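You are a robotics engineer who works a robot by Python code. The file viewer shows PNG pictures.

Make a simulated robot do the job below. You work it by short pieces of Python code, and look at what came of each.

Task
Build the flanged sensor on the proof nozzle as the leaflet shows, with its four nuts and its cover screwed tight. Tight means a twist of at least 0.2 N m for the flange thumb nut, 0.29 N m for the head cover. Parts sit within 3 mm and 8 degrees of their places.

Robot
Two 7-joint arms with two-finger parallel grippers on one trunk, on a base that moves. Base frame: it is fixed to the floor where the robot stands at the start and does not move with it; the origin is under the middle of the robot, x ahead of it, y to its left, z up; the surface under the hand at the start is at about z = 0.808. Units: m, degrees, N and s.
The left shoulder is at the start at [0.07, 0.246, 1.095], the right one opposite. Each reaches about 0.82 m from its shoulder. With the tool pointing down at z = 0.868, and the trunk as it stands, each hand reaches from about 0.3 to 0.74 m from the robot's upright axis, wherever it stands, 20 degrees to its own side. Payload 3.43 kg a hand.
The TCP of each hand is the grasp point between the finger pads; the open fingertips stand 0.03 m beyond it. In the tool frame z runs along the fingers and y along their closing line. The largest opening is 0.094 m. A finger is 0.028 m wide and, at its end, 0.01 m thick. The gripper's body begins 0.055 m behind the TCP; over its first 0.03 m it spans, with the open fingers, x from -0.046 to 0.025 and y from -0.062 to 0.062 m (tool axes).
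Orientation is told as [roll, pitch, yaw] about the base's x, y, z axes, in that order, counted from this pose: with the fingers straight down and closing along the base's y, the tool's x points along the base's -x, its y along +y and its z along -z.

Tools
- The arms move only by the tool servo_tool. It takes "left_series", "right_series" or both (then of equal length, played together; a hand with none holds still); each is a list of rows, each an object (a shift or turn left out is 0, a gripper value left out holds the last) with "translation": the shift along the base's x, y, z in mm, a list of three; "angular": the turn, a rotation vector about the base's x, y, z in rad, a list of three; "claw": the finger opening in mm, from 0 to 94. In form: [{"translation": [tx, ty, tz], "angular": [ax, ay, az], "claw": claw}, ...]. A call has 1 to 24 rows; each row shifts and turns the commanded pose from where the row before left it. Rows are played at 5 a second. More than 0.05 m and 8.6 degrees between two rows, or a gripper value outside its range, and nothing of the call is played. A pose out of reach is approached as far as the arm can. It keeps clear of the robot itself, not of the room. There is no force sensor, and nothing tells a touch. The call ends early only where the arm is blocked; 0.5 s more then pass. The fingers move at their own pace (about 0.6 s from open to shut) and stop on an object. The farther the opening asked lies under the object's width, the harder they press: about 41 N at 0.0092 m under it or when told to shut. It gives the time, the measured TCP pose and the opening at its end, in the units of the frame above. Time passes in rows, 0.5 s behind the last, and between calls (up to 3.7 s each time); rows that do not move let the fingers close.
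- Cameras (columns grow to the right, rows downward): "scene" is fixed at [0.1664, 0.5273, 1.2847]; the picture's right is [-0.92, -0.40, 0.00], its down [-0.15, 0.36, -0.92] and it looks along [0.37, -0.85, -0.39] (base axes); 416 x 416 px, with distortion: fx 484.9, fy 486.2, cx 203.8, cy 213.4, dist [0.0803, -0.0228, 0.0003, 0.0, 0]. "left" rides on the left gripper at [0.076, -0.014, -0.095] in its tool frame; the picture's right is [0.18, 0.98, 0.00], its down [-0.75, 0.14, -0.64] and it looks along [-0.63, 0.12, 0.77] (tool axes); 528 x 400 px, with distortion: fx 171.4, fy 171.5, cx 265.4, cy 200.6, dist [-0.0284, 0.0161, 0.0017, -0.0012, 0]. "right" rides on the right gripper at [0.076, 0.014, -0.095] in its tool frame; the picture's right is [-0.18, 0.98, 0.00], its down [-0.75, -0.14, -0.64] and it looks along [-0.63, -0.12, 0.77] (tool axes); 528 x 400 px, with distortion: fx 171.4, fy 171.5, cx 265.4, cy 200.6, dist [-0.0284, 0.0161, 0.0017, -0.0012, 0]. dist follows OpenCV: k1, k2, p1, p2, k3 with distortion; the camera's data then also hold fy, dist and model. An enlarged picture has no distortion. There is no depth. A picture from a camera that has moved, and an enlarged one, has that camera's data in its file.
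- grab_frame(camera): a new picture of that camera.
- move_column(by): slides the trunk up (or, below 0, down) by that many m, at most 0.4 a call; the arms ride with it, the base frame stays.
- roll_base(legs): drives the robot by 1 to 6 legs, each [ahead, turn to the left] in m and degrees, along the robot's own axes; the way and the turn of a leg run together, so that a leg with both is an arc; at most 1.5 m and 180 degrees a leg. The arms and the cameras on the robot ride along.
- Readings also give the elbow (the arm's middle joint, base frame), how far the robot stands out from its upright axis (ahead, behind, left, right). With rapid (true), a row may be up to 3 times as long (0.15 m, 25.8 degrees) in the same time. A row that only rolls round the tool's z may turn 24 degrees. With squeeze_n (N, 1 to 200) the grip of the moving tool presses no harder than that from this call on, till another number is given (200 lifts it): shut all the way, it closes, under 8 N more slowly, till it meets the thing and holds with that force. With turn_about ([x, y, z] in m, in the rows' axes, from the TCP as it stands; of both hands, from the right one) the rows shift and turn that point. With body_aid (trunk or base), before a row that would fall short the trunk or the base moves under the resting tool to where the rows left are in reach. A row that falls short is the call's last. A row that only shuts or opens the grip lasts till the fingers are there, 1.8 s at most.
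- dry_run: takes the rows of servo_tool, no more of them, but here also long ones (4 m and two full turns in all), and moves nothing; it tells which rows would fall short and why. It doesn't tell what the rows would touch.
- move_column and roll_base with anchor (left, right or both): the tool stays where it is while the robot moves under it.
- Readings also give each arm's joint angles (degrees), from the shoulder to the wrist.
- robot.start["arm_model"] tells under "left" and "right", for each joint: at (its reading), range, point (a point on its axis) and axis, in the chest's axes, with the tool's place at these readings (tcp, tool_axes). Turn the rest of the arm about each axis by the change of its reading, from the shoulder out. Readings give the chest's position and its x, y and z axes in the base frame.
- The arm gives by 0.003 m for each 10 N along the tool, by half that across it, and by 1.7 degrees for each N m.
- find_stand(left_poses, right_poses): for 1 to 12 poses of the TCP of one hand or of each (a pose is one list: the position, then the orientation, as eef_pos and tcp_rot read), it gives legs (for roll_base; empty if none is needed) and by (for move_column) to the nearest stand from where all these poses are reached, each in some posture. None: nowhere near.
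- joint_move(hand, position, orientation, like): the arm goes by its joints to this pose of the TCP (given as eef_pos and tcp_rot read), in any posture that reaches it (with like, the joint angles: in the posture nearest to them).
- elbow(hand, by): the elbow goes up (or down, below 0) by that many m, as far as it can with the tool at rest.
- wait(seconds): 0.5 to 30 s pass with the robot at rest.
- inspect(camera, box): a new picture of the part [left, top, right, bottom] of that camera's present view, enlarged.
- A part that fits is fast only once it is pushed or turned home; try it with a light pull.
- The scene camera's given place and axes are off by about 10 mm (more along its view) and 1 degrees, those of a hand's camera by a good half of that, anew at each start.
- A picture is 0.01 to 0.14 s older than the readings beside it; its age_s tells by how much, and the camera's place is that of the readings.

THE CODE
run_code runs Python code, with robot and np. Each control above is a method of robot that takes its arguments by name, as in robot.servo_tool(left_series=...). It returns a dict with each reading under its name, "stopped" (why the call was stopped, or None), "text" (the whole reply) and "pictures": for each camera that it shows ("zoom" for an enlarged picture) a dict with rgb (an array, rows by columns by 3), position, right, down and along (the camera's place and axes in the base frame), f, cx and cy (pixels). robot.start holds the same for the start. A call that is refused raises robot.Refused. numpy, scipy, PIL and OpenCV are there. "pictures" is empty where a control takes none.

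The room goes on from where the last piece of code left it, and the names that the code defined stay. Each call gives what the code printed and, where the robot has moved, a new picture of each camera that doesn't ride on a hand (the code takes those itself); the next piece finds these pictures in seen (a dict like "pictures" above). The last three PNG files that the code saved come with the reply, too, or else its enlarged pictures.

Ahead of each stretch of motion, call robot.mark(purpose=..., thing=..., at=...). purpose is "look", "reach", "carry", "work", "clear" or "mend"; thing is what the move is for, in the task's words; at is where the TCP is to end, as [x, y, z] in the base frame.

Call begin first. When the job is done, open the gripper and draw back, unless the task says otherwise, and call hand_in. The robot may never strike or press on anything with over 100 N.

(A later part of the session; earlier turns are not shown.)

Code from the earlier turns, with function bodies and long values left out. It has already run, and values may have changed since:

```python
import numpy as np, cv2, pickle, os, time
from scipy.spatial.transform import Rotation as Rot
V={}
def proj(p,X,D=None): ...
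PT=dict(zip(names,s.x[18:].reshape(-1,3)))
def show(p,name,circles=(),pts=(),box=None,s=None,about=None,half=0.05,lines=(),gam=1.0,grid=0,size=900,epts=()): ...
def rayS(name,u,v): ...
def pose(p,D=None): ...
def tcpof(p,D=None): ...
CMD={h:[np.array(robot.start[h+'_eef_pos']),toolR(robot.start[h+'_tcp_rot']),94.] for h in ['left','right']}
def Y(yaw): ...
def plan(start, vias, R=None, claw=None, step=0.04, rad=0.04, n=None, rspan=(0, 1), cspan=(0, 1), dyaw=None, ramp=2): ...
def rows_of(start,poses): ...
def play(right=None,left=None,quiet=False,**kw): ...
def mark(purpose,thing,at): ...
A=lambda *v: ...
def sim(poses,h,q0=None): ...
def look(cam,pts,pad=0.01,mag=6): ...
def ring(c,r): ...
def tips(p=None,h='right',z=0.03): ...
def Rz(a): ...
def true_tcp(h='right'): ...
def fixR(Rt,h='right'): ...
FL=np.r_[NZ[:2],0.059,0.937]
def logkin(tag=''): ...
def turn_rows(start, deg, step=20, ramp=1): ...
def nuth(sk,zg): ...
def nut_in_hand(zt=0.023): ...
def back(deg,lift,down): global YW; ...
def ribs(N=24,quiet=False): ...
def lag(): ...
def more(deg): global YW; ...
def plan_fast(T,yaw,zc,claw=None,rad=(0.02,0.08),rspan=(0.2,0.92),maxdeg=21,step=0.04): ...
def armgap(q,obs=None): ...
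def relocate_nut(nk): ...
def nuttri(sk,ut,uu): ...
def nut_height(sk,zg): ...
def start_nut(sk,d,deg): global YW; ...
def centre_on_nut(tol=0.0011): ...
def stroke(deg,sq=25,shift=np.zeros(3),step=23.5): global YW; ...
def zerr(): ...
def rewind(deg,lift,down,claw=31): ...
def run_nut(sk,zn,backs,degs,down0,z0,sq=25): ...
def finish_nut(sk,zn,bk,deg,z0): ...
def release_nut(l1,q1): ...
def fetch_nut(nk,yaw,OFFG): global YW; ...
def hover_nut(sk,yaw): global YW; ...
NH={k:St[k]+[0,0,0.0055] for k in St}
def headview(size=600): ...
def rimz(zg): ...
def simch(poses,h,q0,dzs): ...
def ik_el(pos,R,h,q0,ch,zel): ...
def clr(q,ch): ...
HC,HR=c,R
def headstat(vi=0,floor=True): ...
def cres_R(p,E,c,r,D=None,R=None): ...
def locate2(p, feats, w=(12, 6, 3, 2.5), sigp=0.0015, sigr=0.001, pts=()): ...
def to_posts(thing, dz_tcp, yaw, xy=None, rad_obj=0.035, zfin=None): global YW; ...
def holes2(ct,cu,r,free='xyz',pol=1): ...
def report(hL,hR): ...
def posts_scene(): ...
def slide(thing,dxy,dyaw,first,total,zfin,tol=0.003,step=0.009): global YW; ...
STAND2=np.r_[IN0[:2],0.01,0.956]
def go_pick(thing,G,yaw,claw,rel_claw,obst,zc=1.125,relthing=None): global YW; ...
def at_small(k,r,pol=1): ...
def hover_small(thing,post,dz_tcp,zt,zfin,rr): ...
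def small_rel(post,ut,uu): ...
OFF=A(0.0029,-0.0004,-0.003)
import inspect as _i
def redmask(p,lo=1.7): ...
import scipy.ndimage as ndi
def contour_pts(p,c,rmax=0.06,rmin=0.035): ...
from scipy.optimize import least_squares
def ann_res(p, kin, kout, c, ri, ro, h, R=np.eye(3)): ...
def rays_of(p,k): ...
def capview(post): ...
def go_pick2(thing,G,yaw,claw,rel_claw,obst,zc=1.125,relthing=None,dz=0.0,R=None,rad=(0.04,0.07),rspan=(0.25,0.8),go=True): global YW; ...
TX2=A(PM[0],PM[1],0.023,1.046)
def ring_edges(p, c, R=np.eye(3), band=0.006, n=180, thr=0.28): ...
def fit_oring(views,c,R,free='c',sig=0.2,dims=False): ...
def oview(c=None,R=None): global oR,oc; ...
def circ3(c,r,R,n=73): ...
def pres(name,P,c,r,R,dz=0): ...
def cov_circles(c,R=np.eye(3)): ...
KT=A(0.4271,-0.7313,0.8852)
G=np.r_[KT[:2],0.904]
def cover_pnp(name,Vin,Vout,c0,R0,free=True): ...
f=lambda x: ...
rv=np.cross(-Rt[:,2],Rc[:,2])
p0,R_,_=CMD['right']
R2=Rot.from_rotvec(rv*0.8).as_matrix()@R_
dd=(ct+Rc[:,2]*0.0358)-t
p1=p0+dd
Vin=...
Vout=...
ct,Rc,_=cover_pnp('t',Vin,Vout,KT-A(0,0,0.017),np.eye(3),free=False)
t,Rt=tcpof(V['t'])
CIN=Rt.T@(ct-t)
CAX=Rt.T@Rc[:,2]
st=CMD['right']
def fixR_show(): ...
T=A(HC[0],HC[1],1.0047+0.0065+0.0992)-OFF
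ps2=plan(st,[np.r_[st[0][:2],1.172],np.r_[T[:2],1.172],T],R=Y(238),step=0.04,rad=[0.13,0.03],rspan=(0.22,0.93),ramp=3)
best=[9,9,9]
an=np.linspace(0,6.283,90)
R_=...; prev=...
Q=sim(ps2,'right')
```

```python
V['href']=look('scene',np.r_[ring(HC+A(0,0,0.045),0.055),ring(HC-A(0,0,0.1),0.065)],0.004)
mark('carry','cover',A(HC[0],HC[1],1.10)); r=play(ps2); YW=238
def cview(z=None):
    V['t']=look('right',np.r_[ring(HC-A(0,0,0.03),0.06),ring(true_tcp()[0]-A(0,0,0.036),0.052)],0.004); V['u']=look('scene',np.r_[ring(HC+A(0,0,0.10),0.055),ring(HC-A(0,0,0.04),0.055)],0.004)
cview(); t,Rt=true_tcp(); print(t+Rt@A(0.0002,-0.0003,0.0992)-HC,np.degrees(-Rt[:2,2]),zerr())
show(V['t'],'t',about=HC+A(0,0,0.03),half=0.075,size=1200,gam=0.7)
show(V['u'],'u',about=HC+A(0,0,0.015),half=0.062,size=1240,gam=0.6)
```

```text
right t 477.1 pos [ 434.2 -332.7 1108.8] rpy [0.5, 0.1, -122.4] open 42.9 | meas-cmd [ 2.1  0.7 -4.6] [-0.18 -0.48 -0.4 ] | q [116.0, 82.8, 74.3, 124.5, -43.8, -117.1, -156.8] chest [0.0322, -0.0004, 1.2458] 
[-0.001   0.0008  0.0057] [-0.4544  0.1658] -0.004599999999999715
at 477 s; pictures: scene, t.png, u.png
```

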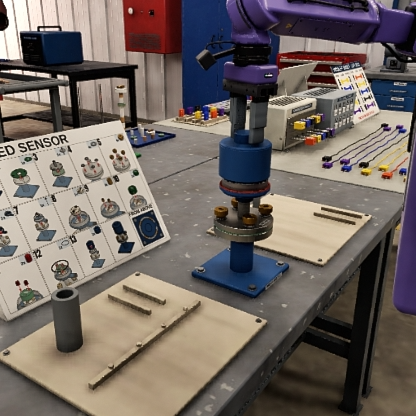

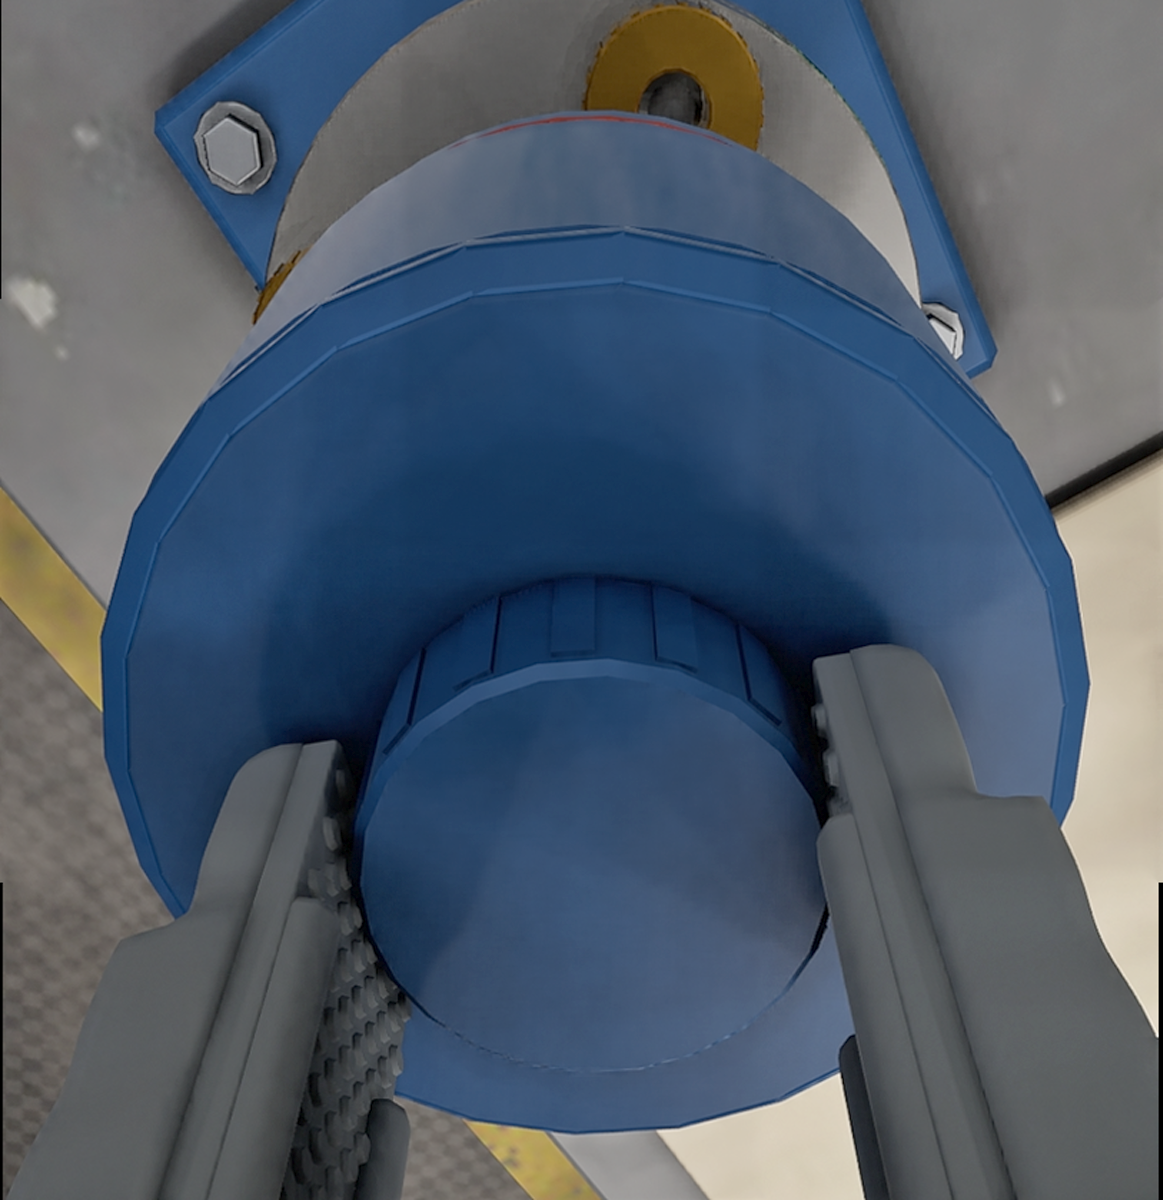

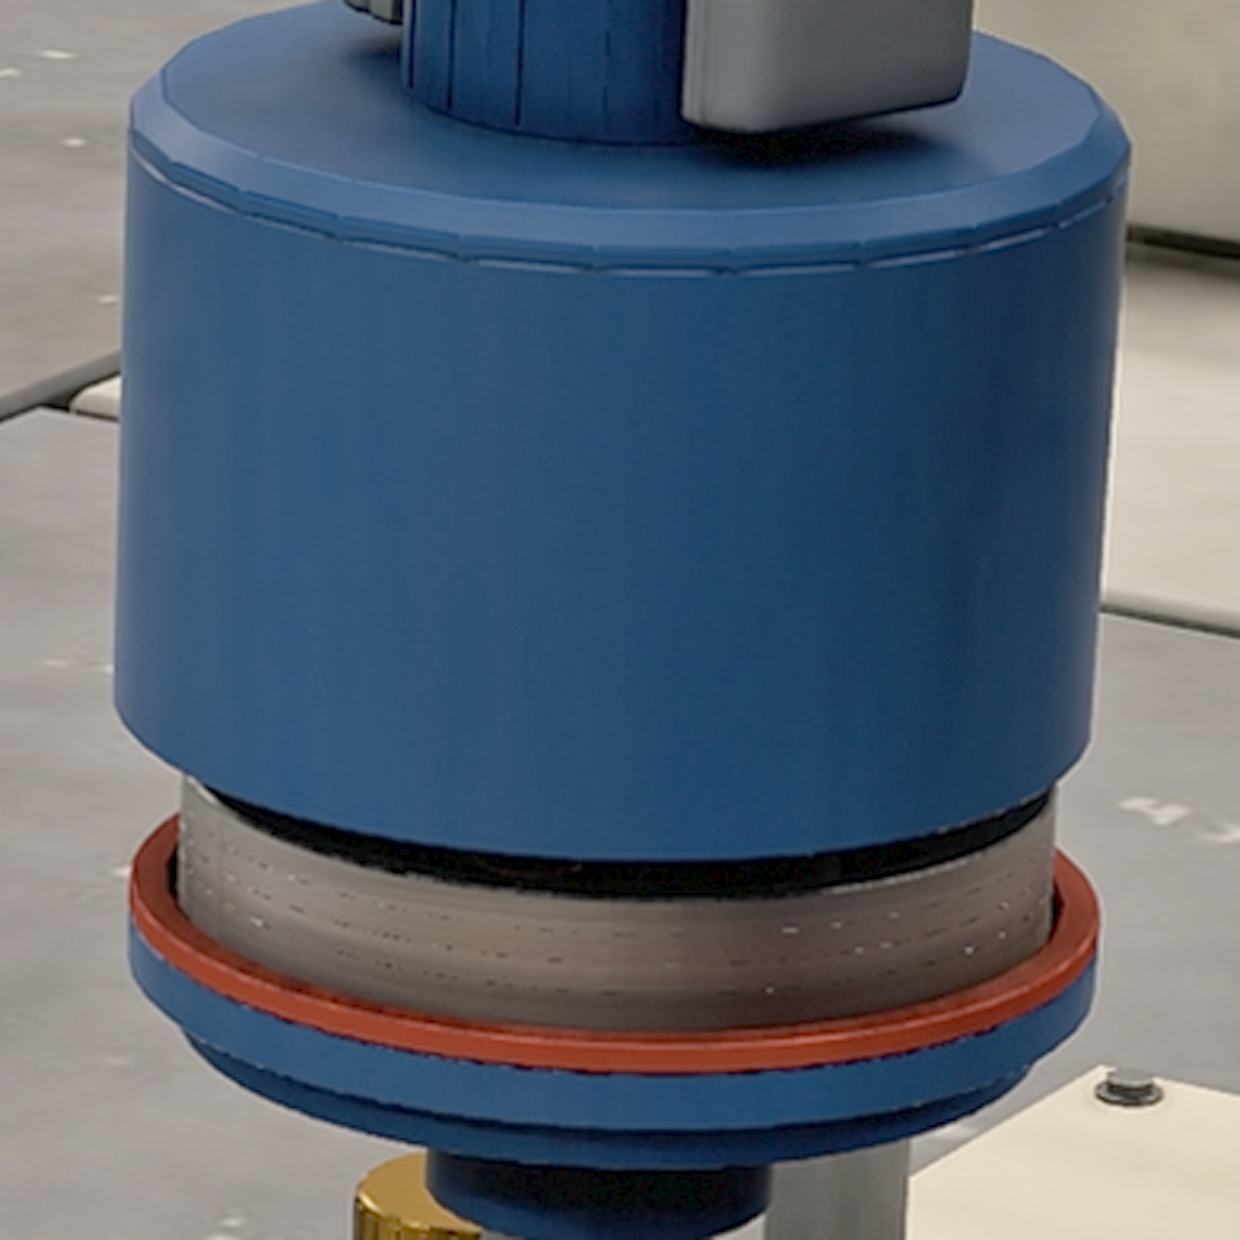

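```python
cam=pose(V['t'])[0]; dcam=(cam-HC)*A(1,1,0); dcam/=np.linalg.norm(dcam); print(dcam,cam-HC)
show(V['t'],'t',about=HC+dcam*0.045-A(0,0,0.005),half=0.04,size=1400,gam=0.7)
print(V['t']['f'],V['t']['rgb'].shape)
```

```text
[0.6533 0.7571 0.    ] [0.0475 0.0551 0.1982]
1028.4 (858, 813, 3)
at 477 s; pictures: t.png
```

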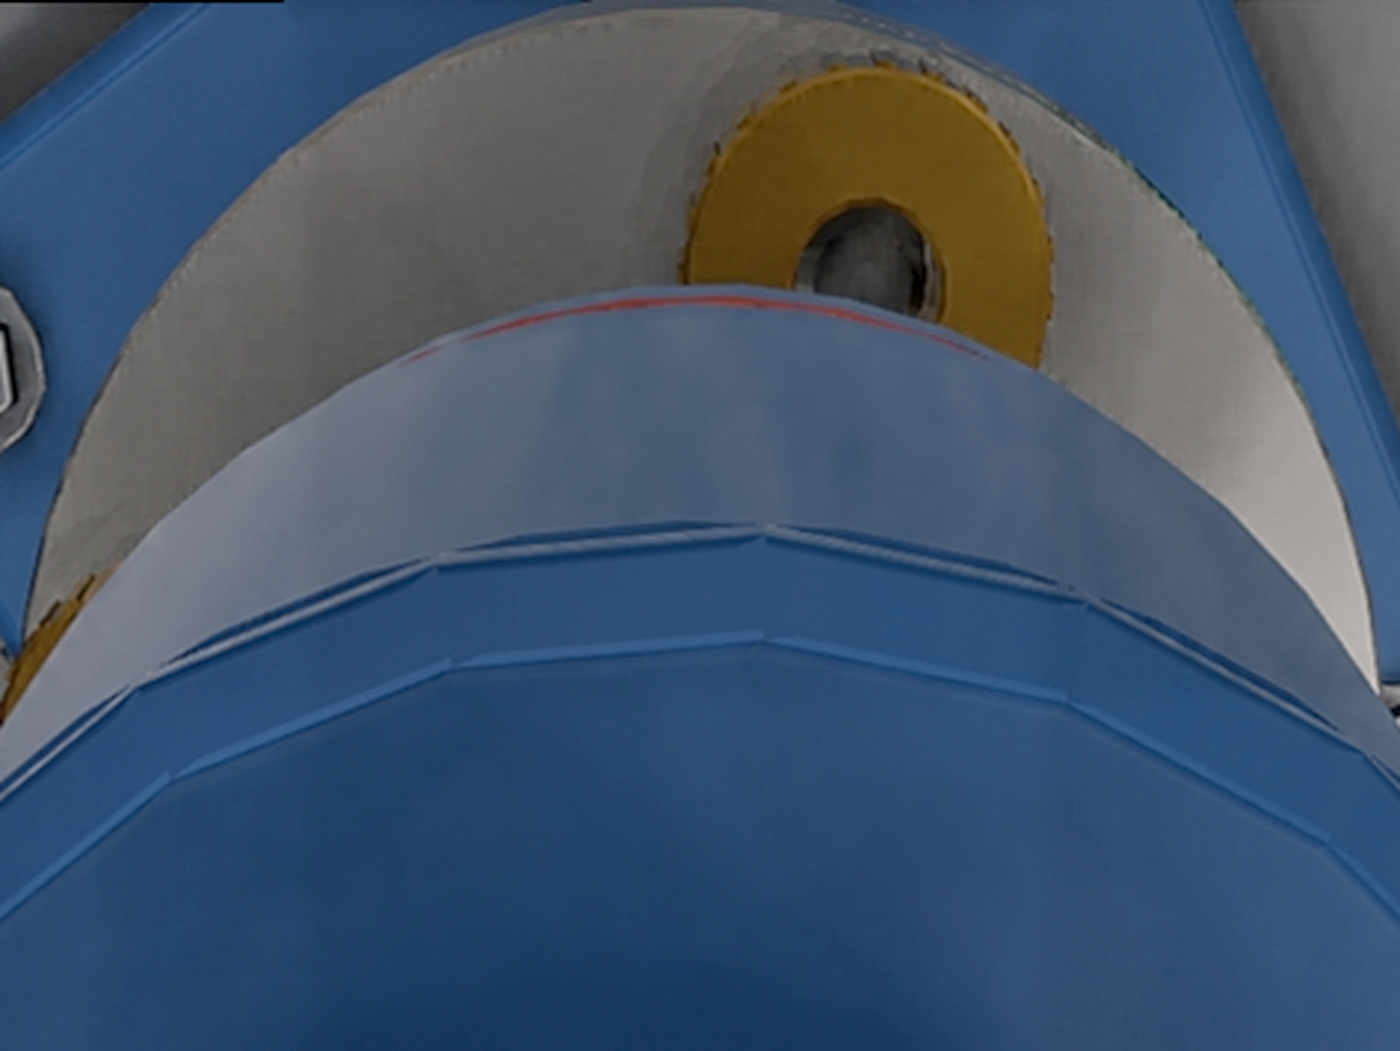

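```python
Pc=[(450,345),(520,324),(620,308),(720,305),(800,310),(900,328),(970,352),(330,398),(250,446),(160,525),(1040,372),(1120,425),(1220,500),(1295,580)]
Ps=[(450,330),(520,308),(620,288),(720,284),(800,290),(900,311),(970,340)]
Pf=[(380,90),(300,148),(200,245),(130,335),(70,460),(40,560),(520,28),(660,8),(780,12),(1000,85),(1130,170),(1230,275),(1300,390),(1345,510),(1375,660)]
I3=np.eye(3); print(PT['wf'],PT['noz'],FL,NH)
s=least_squares(lambda x:pres('t',Pc,A(x[0],x[1],HC[2]+0.0052),0.0489,I3),HC[:2],x_scale=1e-3); cbx=s.x; print('cover',np.round((s.x-HC[:2])*1000,2),np.round(s.fun,2))
s=least_squares(lambda x:pres('t',Ps,A(x[0],x[1],HC[2]-0.021),0.0489,I3),HC[:2],x_scale=1e-3); print('shoulder',np.round((s.x-HC[:2])*1000,2),np.round(s.fun,2),'radial diff',(cbx-s.x)@dcam[:2]*1000)
s=least_squares(lambda x:pres('t',Pf,A(x[0],x[1],PT['wf'][2]),x[2],I3),np.r_[HC[:2],0.063],x_scale=1e-3); print('flange',np.round((s.x[:2]-PT['wf'][:2])*1000,2),s.x[2],np.round(s.fun,2))
# scene silhouettes
def sil(name,uv,z):
    o,d=rayS(name,*uv); n=A(-d[1],d[0],0); n/=np.linalg.norm(n); return n,(o-HC)@n
for nm,l,r_ in(('cover bottom',(114,700),(1093,735)),('cover top',(129,130),(1130,180)),('ring',(180,830),(1056,830)),('shoulder',(130,930),(1099,945))):
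    n1,a1=sil('u',l,0); n2,a2=sil('u',r_,0); print(nm,np.round((n1+n2)/2,3),round((a1+a2)/2*1000,2),round((a1-a2)/2*1000,2))
Pb=[(300,808),(450,843),(600,859),(700,859),(850,846),(950,825),(1040,790),(180,766)]
print([round(least_squares(lambda z:pres('u',[p],A(HC[0]+0.0018,HC[1]+0.0005,z[0]),0.0489,I3),[1.0105],x_scale=1e-3).x[0]-HC[2],4) for p in Pb])
```

```text
[0.6047 0.008  0.9083] [ 0.4351 -0.3345  0.9082] [ 0.4351 -0.3345  0.059   0.937 ] {'S1': array([ 0.3974, -0.3591,  0.9423]), 'S2': array([ 0.4105, -0.2967,  0.9423]), 'S3': array([ 0.4728, -0.3099,  0.9423]), 'S4': array([ 0.4597, -0.3722,  0.9423])}
cover [-1.25  0.76] [-0.01  0.   -0.07 -0.13 -0.08 -0.02 -0.1   0.01  0.12  0.01  0.32 -0.02  0.04 -0.04]
shoulder [-2.82 -0.91] [ 0.04 -0.03 -0.01 -0.04  0.02  0.1  -0.06] radial diff 2.2866600473020853
flange [-174.34 -345.24] 0.061180277428021054 [ 0.1  -0.13 -0.18  0.11  0.03 -0.    0.23 -0.06 -0.07 -0.23  0.04  0.19  0.12 -0.08 -0.08]
cover bottom [0.952 0.3   0.   ] 1.49 49.03
cover top [0.953 0.299 0.   ] 1.31 49.0
ring [0.953 0.298 0.   ] -0.47 44.01
shoulder [0.953 0.297 0.   ] -0.56 48.92
[np.float64(0.0071), np.float64(0.0064), np.float64(0.006), np.float64(0.006), np.float64(0.0061), np.float64(0.0061), np.float64(0.0061), np.float64(0.0068)]
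at 477 s; pictures: none, as the robot has not moved
```

```python
Z0=-0.0042; p0,R_,_=CMD['right']; p1=p0+A(-0.00155,-0.0017,0)
mark('carry','cover',A(HC[0],HC[1],1.098))
r=play(plan(CMD['right'],[p1+A(0,0,-0.002)],n=2)+plan((p1+A(0,0,-0.002),R_,0),[p1+A(0,0,-0.0105)],step=0.0035)); hu=(zerr()-Z0); print('held',hu*1000)
if hu<0.0015:
    r=play(plan(CMD['right'],[p1+A(0,0,-0.0155)],step=0.003)); hu=(zerr()-Z0); print('held',hu*1000)
def seam(name='u',size=1100):
    V['u']=look('scene',np.r_[ring(HC+A(0,0,0.03),0.055),ring(HC-A(0,0,0.045),0.055)],0.004)
    p=V['u']; o=pose(p)[0]; dv=(o-HC)*A(1,1,0); dv/=np.linalg.norm(dv); nn=A(-dv[1],dv[0],0)
    im=cv2.GaussianBlur(p['rgb'].astype(np.float32),(0,0),0.8); out=[]
    zz=np.linspace(0.012,-0.016,281)
    for a in (-50,-25,0,25,50):
        a=np.radians(a); X=HC+0.0488*(dv*np.cos(a)+nn*np.sin(a))+zz[:,None]*A(0,0,1); uv=proj(p,X)
        s=np.stack([ndi.map_coordinates(im[...,k],[uv[:,1],uv[:,0]],order=1) for k in range(3)],1); b=s[:,2]-s[:,0]
        i=np.argmax(b<0.5*np.median(b[:30])); out.append(round(zz[i]*1000,1))
    show(p,name,about=HC-A(0,0,0.01),half=0.058,size=size,gam=0.6)
    print('cover bottom over rim (mm)',out); return np.mean(out)
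seam()
```

```text
right t 478.7 pos [ 432.8 -333.4 1100. ] rpy [0.5, 0.1, -122.4] open 43.1 | meas-cmd [ 2.2  1.7 -2.9] [-0.18 -0.48 -0.4 ] | q [115.1, 83.6, 73.7, 125.1, -45.8, -115.5, -157.9] chest [0.0324, -0.0005, 1.2458] 
held 1.3000000000003191
right t 479.3 pos [ 430.7 -333.6 1099.4] rpy [0.8, 0.1, -122.5] open 42.7 | meas-cmd [0.1 1.5 1.5] [-0.34 -0.73 -0.5 ] | q [115.0, 83.6, 73.6, 125.2, -46.3, -115.2, -158.0] chest [0.0312, -0.0006, 1.2478] 
held 5.700000000000279
cover bottom over rim (mm) [np.float64(-3.0), np.float64(-3.4), np.float64(-3.7), np.float64(-4.0), np.float64(-4.0)]
at 479 s; pictures: scene, u.png
```

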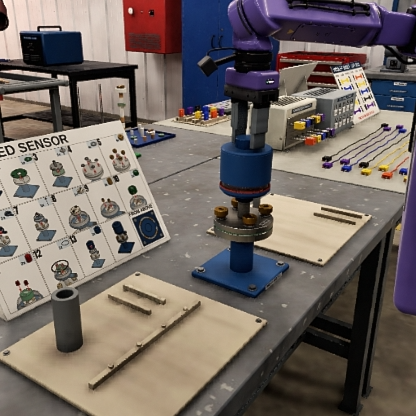

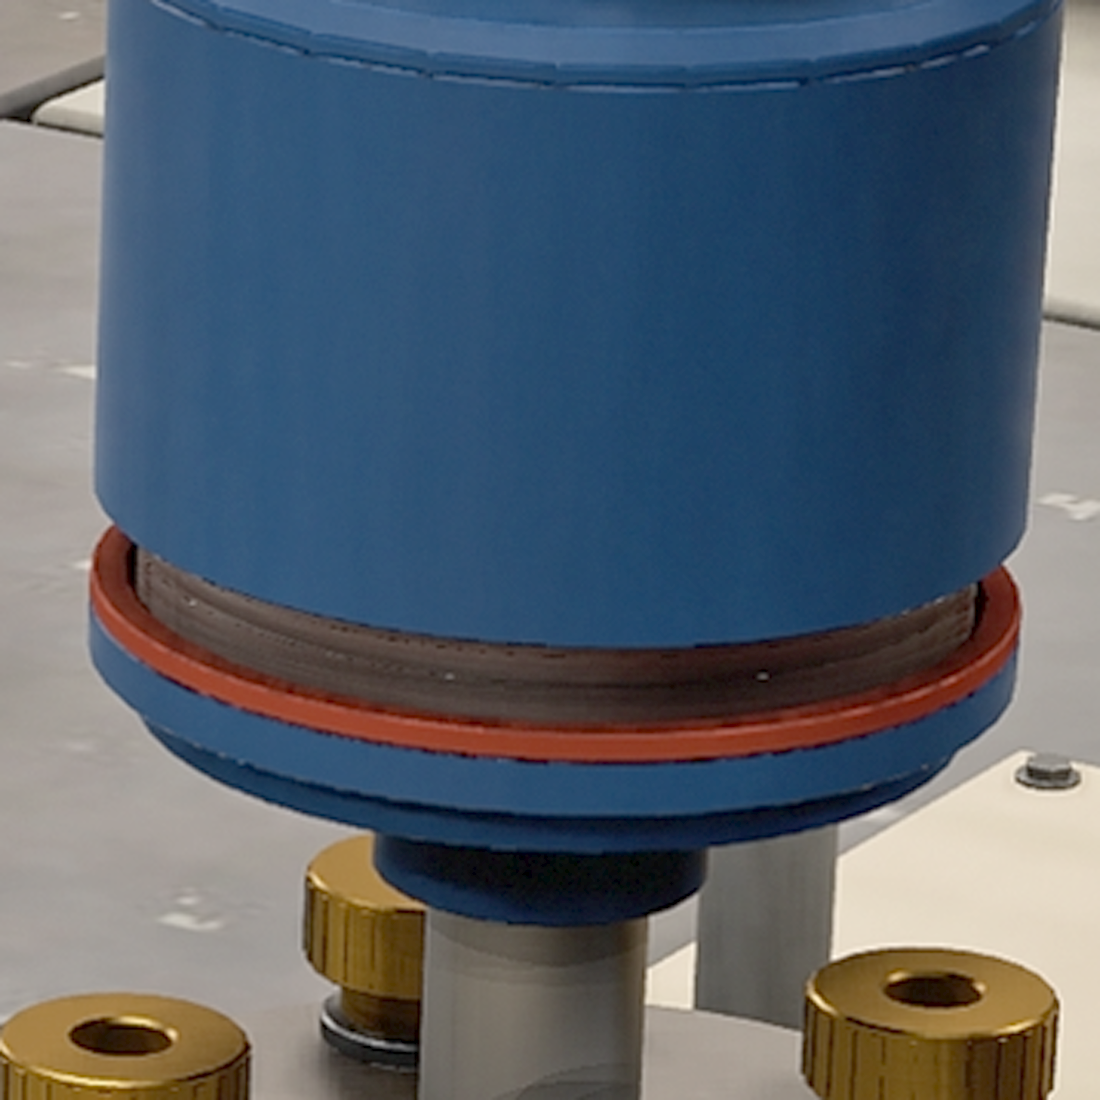

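```python
mark('work','cover',A(HC[0],HC[1],1.092))
p,R_,c_=CMD['right']; ps=[(p+A(0.0005,0,0.001),R_,0)]; ps+=turn_rows(ps[-1],130,step=23.5,ramp=1); YW-=130
r=play(ps,squeeze_n=25); print('lag',lag(),'held',(zerr()-Z0)*1000)
def glandview(name='t',size=800):
    gd=Rz(-101.9)@A(1,0,0); gp=np.r_[HC[:2],0.98]+gd*0.065
    V['t']=look('right',np.r_[ring(gp,0.035),ring(np.r_[HC[:2],0.92],0.062)],0.004)
    L=[[np.r_[HC[:2],0.9915]+gd*0.05,np.r_[HC[:2],0.9915]+gd*0.09]]+[circ3(NH[k],0.004,I3) for k in NH]
    return show(V['t'],name,about=gp,half=0.05,size=size,gam=0.7,lines=L)
glandview(); seam(size=800)
```

```text
right t 481.6 pos [ 432.2 -333.  1100.1] rpy [0.1, 0.1, 107.9] open 43.3 | meas-cmd [1.1 2.1 1.2] [-0.13  0.06 -0.1 ] | q [122.9, 82.6, 65.0, 124.5, -45.8, -113.7, -29.4] chest [0.0323, 0.0004, 1.2481] 
lag -0.12 held 5.400000000000534
cover bottom over rim (mm) [np.float64(-3.9), np.float64(-4.2), np.float64(-4.2), np.float64(-4.3), np.float64(-4.4)]
at 482 s; pictures: scene, t.png, u.png
```

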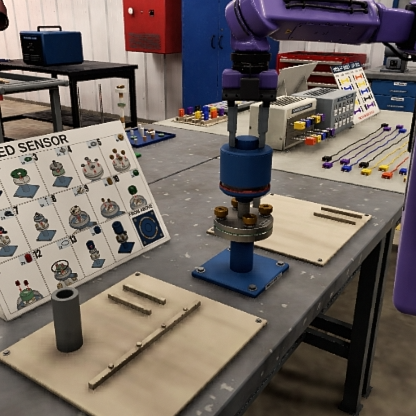

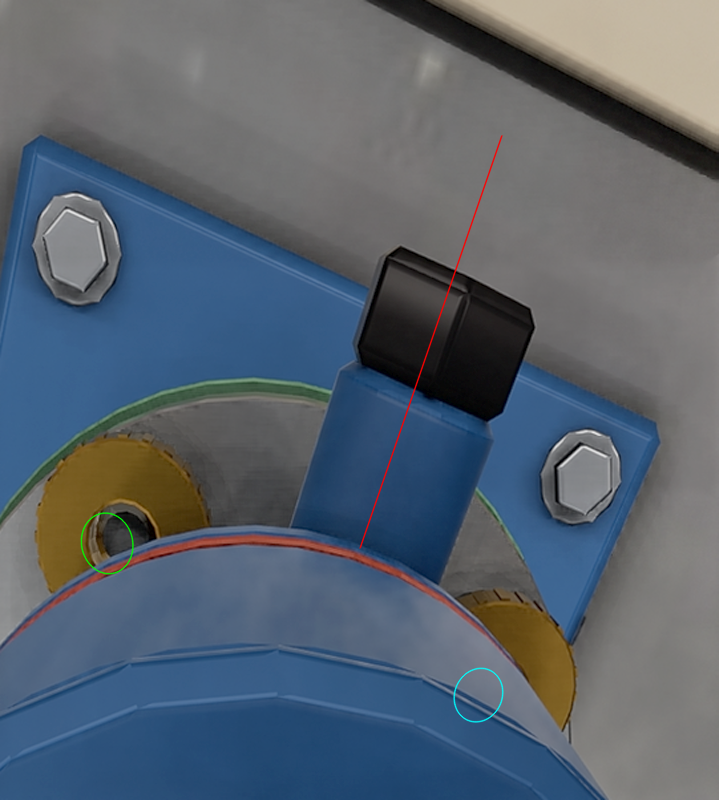

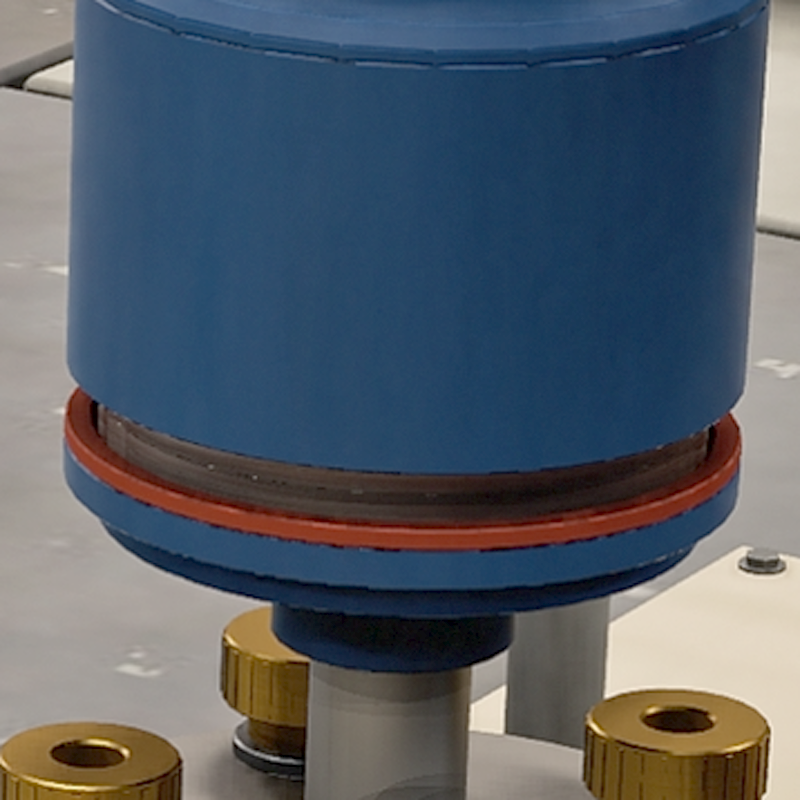

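```python
ps=turn_rows(CMD['right'],188,step=23.5,ramp=1); YW-=188
txt=robot.dry_run(right_series=rows_of(CMD['right'],ps))['text']; assert 'every row' in txt,txt
r=play(ps,squeeze_n=25); print('lag',lag(),'held',(zerr()-Z0)*1000,YW)
seam(size=800)
V['t']=look('right',np.r_[ring(true_tcp()[0]-A(0,0,0.036),0.055),ring(HC,0.05)],0.004)
show(V['t'],'t',about=true_tcp()[0]-A(0,0,0.039),half=0.06,size=1000,gam=0.7,lines=[circ3(true_tcp()[0]+true_tcp()[1]@CIN,0.046,I3)]+tips())
```

```text
right t 484.1 pos [ 433.3 -334.5 1097.1] rpy [0.5, 0.3, -80.0] open 43.2 | meas-cmd [ 2.2  0.6 -1.8] [ 0.38 -0.44 -0.  ] | q [138.5, 82.1, 48.7, 124.9, -46.6, -110.3, 156.4] chest [0.0325, -0.0021, 1.2463] 
lag -0.04 held 2.40000000000042 -80
cover bottom over rim (mm) [np.float64(-5.6), np.float64(-6.2), np.float64(-6.5), np.float64(-6.8), np.float64(-6.9)]
at 484 s; pictures: scene, u.png, t.png
```

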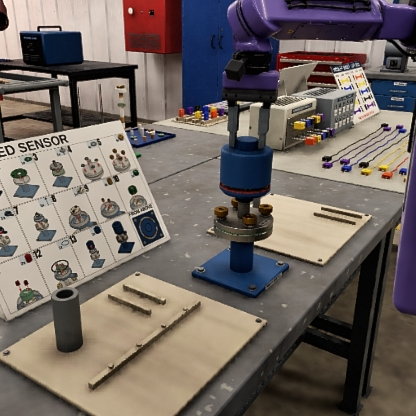

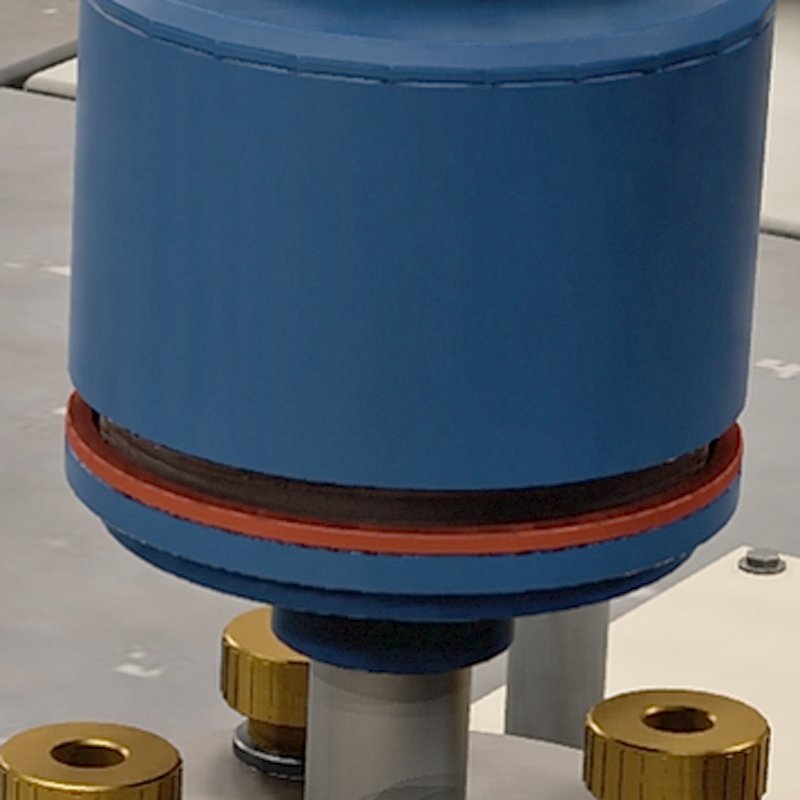

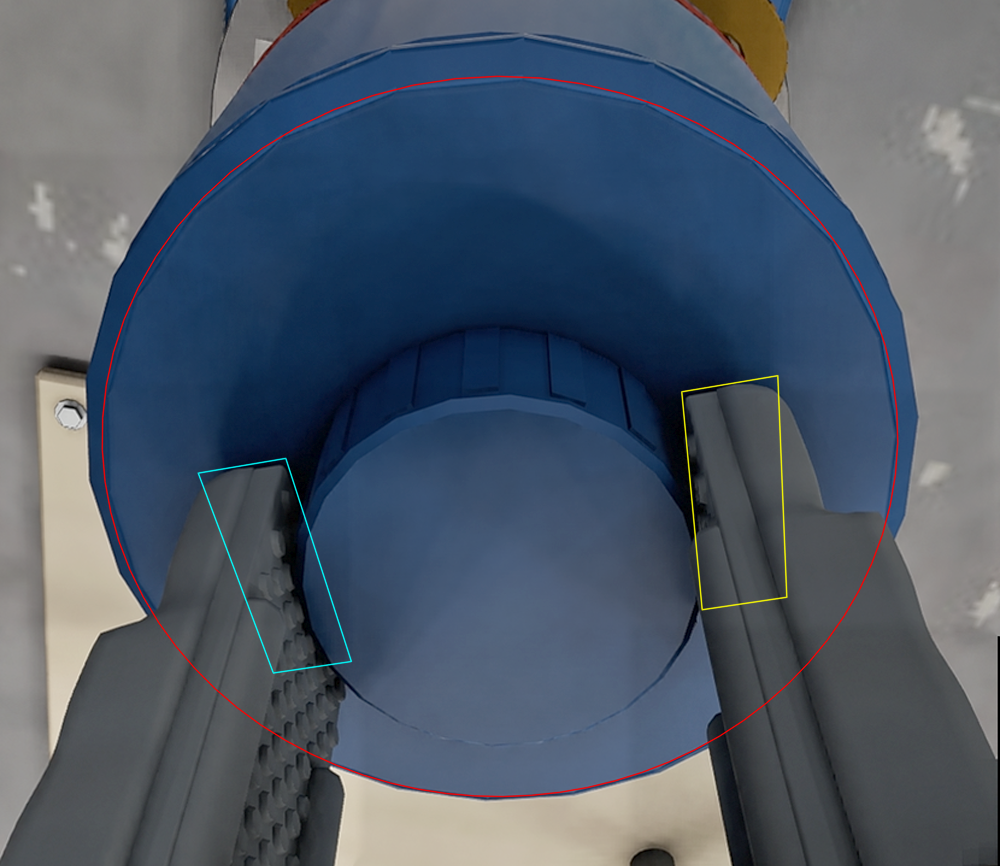

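```python
def gap(show_=True,size=800):
    V['u']=look('scene',np.r_[ring(HC+A(0,0,0.03),0.055),ring(HC-A(0,0,0.045),0.055)],0.004)
    p=V['u']; o=pose(p)[0]; dv=(o-HC)*A(1,1,0); dv/=np.linalg.norm(dv); nn=A(-dv[1],dv[0],0)
    im=cv2.GaussianBlur(p['rgb'].astype(np.float32),(0,0),0.8); out=[]
    zz=np.linspace(0.004,-0.020,481)
    for a in (-50,-25,0,25,50):
        S=0
        for da in(-4,-2,0,2,4):
            b_=np.radians(a+da); X=HC+0.0488*(dv*np.cos(b_)+nn*np.sin(b_))+zz[:,None]*A(0,0,1); uv=proj(p,X)
            S=S+np.stack([ndi.map_coordinates(im[...,k],[uv[:,1],uv[:,0]],order=1) for k in range(3)],1)/5
        b=S[:,2]-S[:,0]; top=np.median(b[:60]); i=np.argmax(b<0.4*top); k=np.argmin(b); j=k+np.argmax(b[k:]>0)
        out.append(round((zz[i]-zz[j])*1000,2))
    if show_: show(p,'u',about=HC-A(0,0,0.01),half=0.058,size=size,gam=0.6)
    print('cover bottom over shoulder (mm)',out,round(np.mean(out),2)); return np.mean(out)
gap(False)
def cover_back(deg,up):
    global YW
    p,R_,_=CMD['right']; p=p+A(0,0,up); ps=[(p,R_,56)]; ps+=turn_rows(ps[-1],-deg,step=23.5,ramp=1); YW+=deg
    txt=robot.dry_run(right_series=rows_of(CMD['right'],ps))['text']; assert 'every row' in txt,txt
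    return play(ps)
def cover_turn(deg,sq,down,dxy=(0,0),step=23.5):
    global YW
    p,R_,_=CMD['right']; p=p+np.r_[dxy,0]; ps=[(p,R_,0)]
    if down: ps+=[(p-A(0,0,down),R_,0)]
    ps+=turn_rows(ps[-1],deg,step=step,ramp=1); YW-=deg
    txt=robot.dry_run(right_series=rows_of(CMD['right'],ps))['text']; assert 'every row' in txt,txt
    r=play(ps,squeeze_n=sq); print('lag',lag(),'held',round((zerr()+0.003)*1000,1),YW); return r
mark('work','cover',A(HC[0],HC[1],1.094))
cover_back(318,0.0015)
V['t']=look('right',np.r_[ring(true_tcp()[0]-A(0,0,0.036),0.055),ring(HC,0.05)],0.004)
show(V['t'],'t',about=true_tcp()[0]-A(0,0,0.039),half=0.06,size=1000,gam=0.7,lines=[circ3(true_tcp()[0]+true_tcp()[1]@CIN,0.046,I3)]+tips()); gap()
```

```text
cover bottom over shoulder (mm) [np.float64(9.85), np.float64(9.7), np.float64(9.7), np.float64(9.65), np.float64(9.7)] 9.72
right t 487.9 pos [ 430.  -333.3 1096.3] rpy [0.1, 0.3, -122.5] open 56.3 | meas-cmd [-1.1  1.8 -4.1] [ 0.2  -0.24 -0.5 ] | q [110.7, 83.7, 77.4, 125.0, -46.4, -115.2, -158.2] chest [0.0312, -0.0002, 1.2482] 
cover bottom over shoulder (mm) [np.float64(9.85), np.float64(9.7), np.float64(9.65), np.float64(9.65), np.float64(9.7)] 9.71
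at 488 s; pictures: scene, t.png, u.png
```

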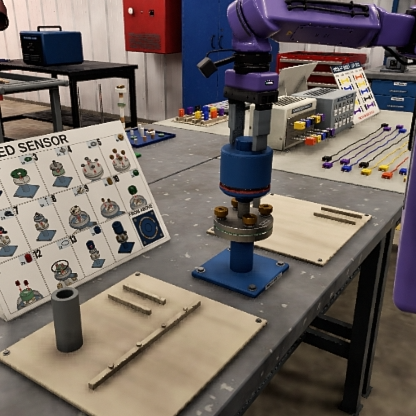

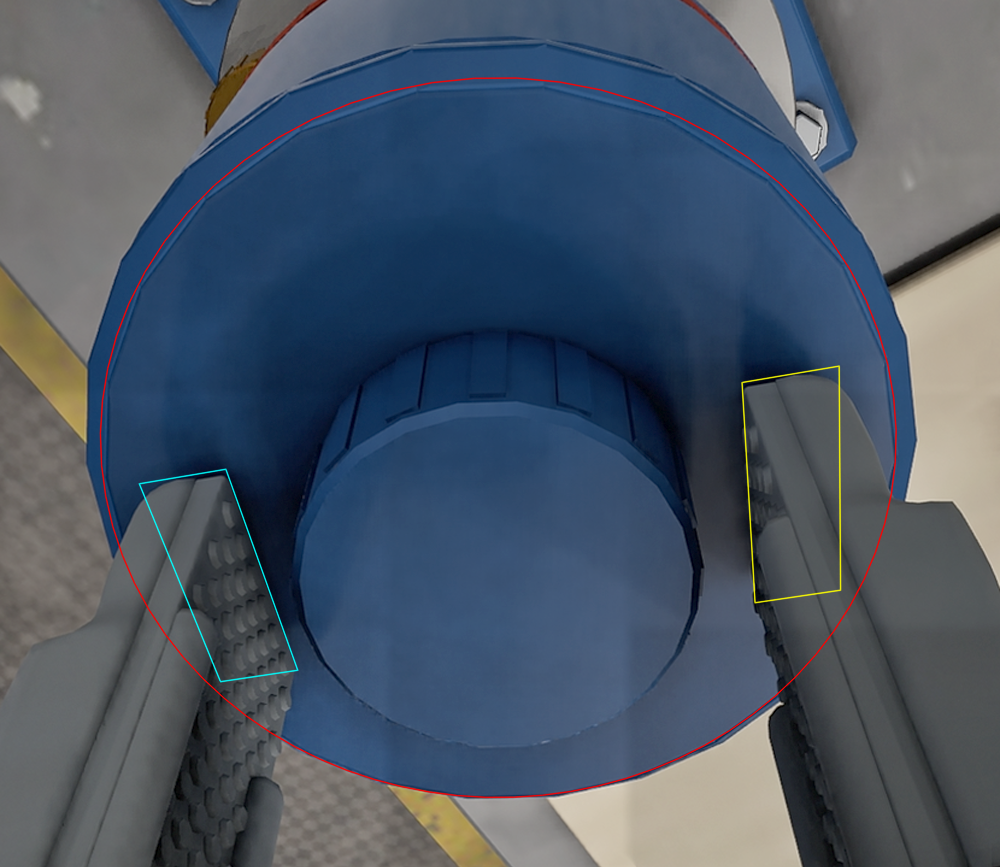

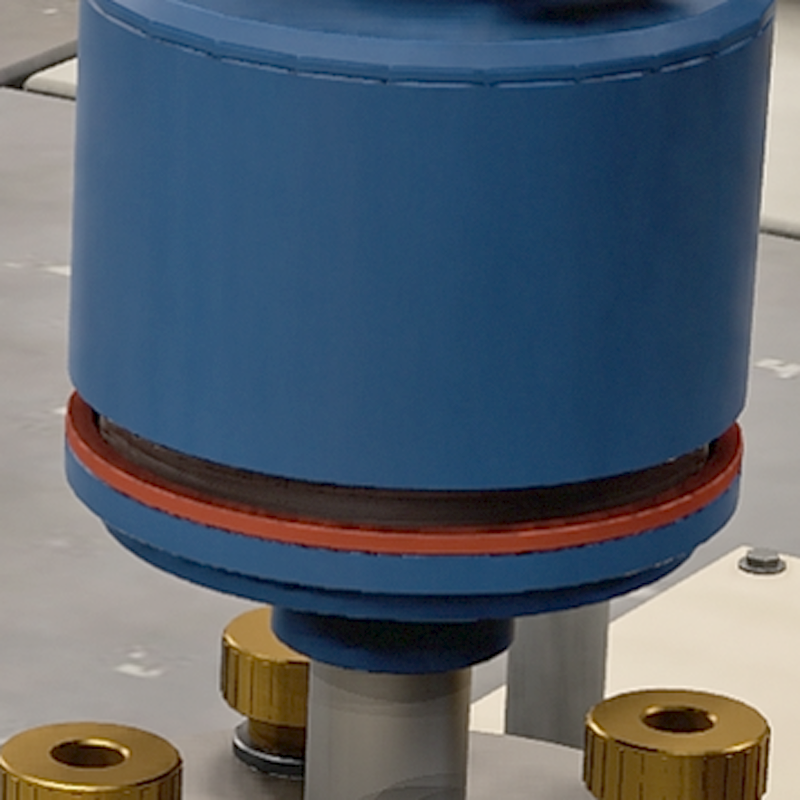

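```python
def cover_turn(deg,sq,down,dxy=(0,0),dxy2=(0,0),step=23.5):
    global YW
    p,R_,_=CMD['right']; p=p+np.r_[dxy,0]; ps=[(p,R_,0)]
    if down: ps+=[(p+np.r_[dxy2,-down],R_,0)]
    ps+=turn_rows(ps[-1],deg,step=step,ramp=1); YW-=deg
    txt=robot.dry_run(right_series=rows_of(CMD['right'],ps))['text']; assert 'every row' in txt,txt
    r=play(ps,squeeze_n=sq); print('lag',lag(),'held',round((zerr()+0.003)*1000,1),YW); return r
mark('work','cover',A(HC[0],HC[1],1.094))
cover_turn(318,20,0.0022,dxy=(-0.0002,-0.0005),dxy2=(0.002,0))
V['t']=look('right',np.r_[ring(true_tcp()[0]-A(0,0,0.036),0.055),ring(HC,0.05)],0.004)
show(V['t'],'t',about=true_tcp()[0]-A(0,0,0.039),half=0.06,size=800,gam=0.7,lines=[circ3(true_tcp()[0]+true_tcp()[1]@CIN,0.046,I3)]+tips()); gap()
```

```text
right t 492.6 pos [ 433.9 -335.5 1094.4] rpy [0.0, 0.4, -79.9] open 43.7 | meas-cmd [ 1.   0.1 -3.8] [0.39 0.07 0.1 ] | q [133.8, 82.1, 52.2, 124.4, -47.4, -109.9, 155.8] chest [0.0313, -0.0002, 1.2515] 
lag 0.07 held -0.8 -80
cover bottom over shoulder (mm) [np.float64(7.0), np.float64(7.1), np.float64(7.0), np.float64(7.05), np.float64(7.05)] 7.04
at 493 s; pictures: scene, t.png, u.png
```

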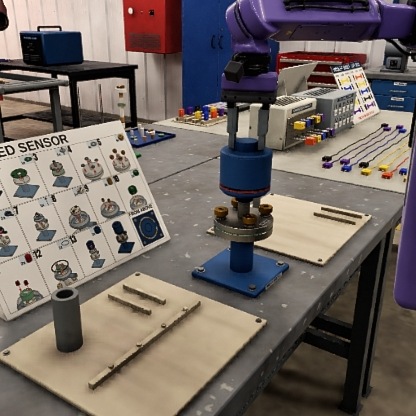

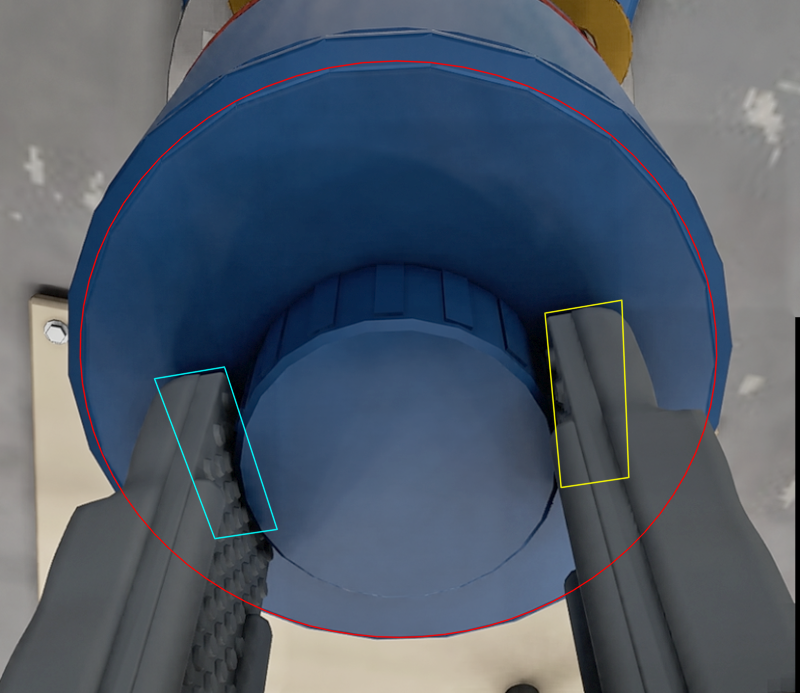

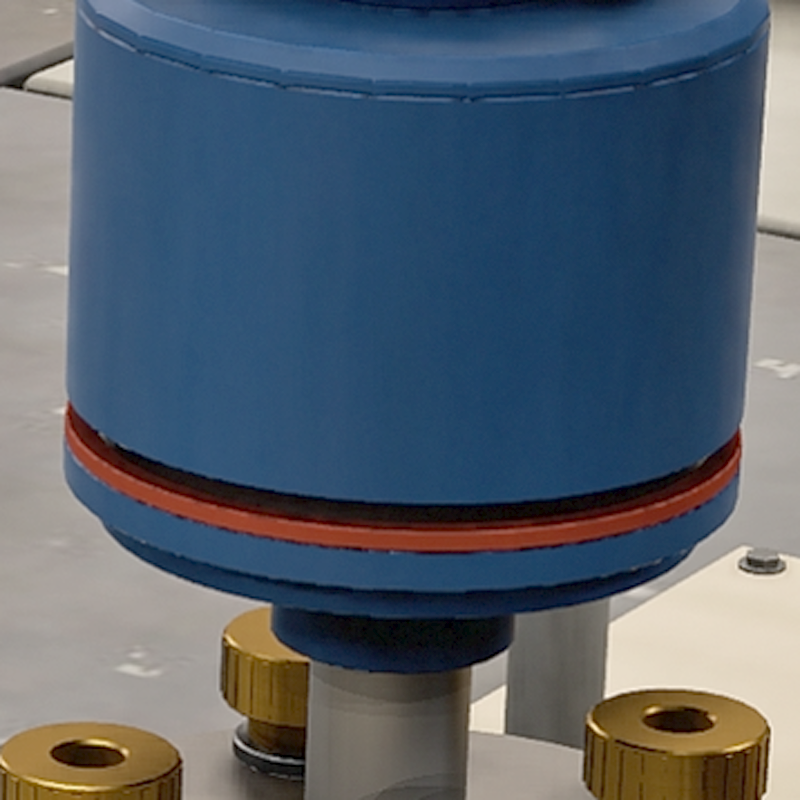

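```python
mark('work','cover',A(HC[0],HC[1],1.0915))
cover_back(318,0.0)
print(zerr())
cover_turn(318,20,0.0027,dxy=(0.0006,0.0005),dxy2=(0.0,0))
V['t']=look('right',np.r_[ring(true_tcp()[0]-A(0,0,0.036),0.055),ring(HC,0.05)],0.004)
show(V['t'],'t',about=true_tcp()[0]-A(0,0,0.039),half=0.06,size=800,gam=0.7,lines=[circ3(true_tcp()[0]+true_tcp()[1]@CIN,0.046,I3)]+tips()); gap()
```

```text
right t 496.7 pos [ 434.2 -335.2 1094.8] rpy [0.2, 0.2, -122.3] open 56.3 | meas-cmd [ 1.3  0.4 -3.4] [ 0.06 -0.28 -0.3 ] | q [109.6, 83.6, 78.1, 124.6, -47.1, -114.6, -159.0] chest [0.0318, -0.0003, 1.2496] 
-0.0033999999999996255
right t 501.3 pos [ 434.  -332.8 1092.1] rpy [0.3, 0.6, -80.1] open 43.9 | meas-cmd [ 0.5  2.3 -3.4] [ 0.64 -0.19 -0.1 ] | q [135.8, 82.0, 49.8, 124.5, -47.9, -108.7, 155.4] chest [0.0311, -0.0015, 1.2509] 
lag -0.16 held -0.4 -80
cover bottom over shoulder (mm) [np.float64(4.5), np.float64(4.45), np.float64(4.5), np.float64(4.5), np.float64(4.45)] 4.48
at 501 s; pictures: scene, t.png, u.png
```

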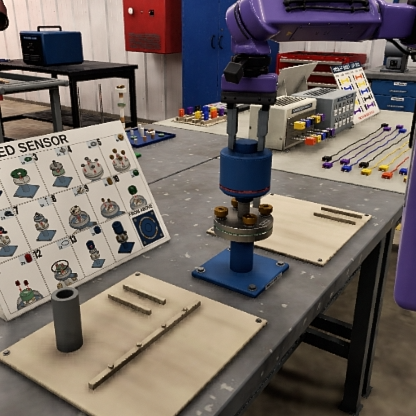

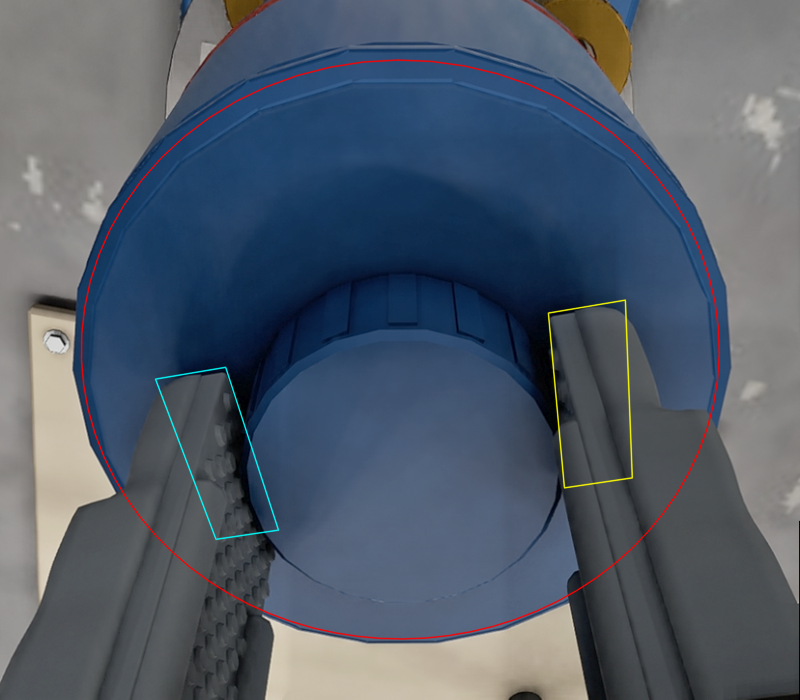

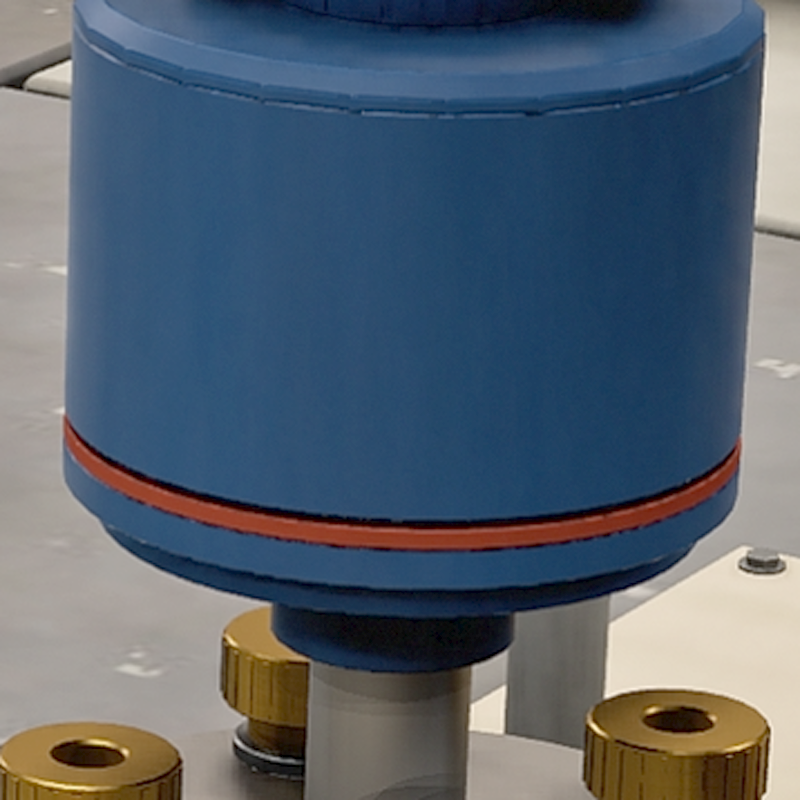

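```python
mark('work','cover',A(HC[0],HC[1],1.0905))
cover_back(280,0.0003)
V['t']=look('right',np.r_[ring(true_tcp()[0]-A(0,0,0.036),0.056),ring(HC,0.05)],0.004)
show(V['t'],'t',about=true_tcp()[0]-A(0,0,0.039),half=0.06,size=1300,gam=0.7)
V['u']=look('scene',np.r_[ring(HC+A(0,0,0.09),0.055),ring(HC-A(0,0,0.075),0.055)],0.004)
def axis_scene(p):
    # lateral place of the cover's and the neck's silhouettes, mm from HC, across the scene camera's view
    o=pose(p)[0]; dv=(o-HC)*A(1,1,0); dv/=np.linalg.norm(dv); nn=A(-dv[1],dv[0],0)
    im=cv2.GaussianBlur(p['rgb'].astype(np.float32),(0,0),0.8); out=[]
    for z in(0.040,0.030,0.005,-0.005):
        e=[]
        for sg in(-1,1):
            rr=np.linspace(0.042,0.055,261); X=HC+sg*rr[:,None]*nn+A(0,0,z); uv=proj(p,X)
            S=np.stack([ndi.map_coordinates(im[...,k],[uv[:,1],uv[:,0]],order=1) for k in range(3)],1); b=S[:,2]-S[:,0]
            thr=(np.median(b[:40])+np.median(b[-30:]))/2; e.append(sg*rr[len(b)-1-np.argmax(b[::-1]>thr)])
        out.append((z,round(np.mean(e)*1000,2),round((e[1]-e[0])*500,2)))
    print(np.round(nn,2),out)
axis_scene(V['u'])
```

```text
right t 505.2 pos [ 434.6 -335.6 1093. ] rpy [0.5, 0.3, -160.3] open 55.7 | meas-cmd [ 1.1 -0.5 -2.8] [-0.37 -0.45 -0.3 ] | q [116.2, 83.1, 71.0, 124.6, -47.6, -113.5, -121.3] chest [0.0312, -0.0009, 1.2474] 
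[-0.95 -0.3   0.  ] [(0.04, np.float64(0.05), np.float64(48.85)), (0.03, np.float64(0.15), np.float64(48.7)), (0.005, np.float64(0.22), np.float64(48.72)), (-0.005, np.float64(0.25), np.float64(48.7))]
at 505 s; pictures: scene, t.png
```

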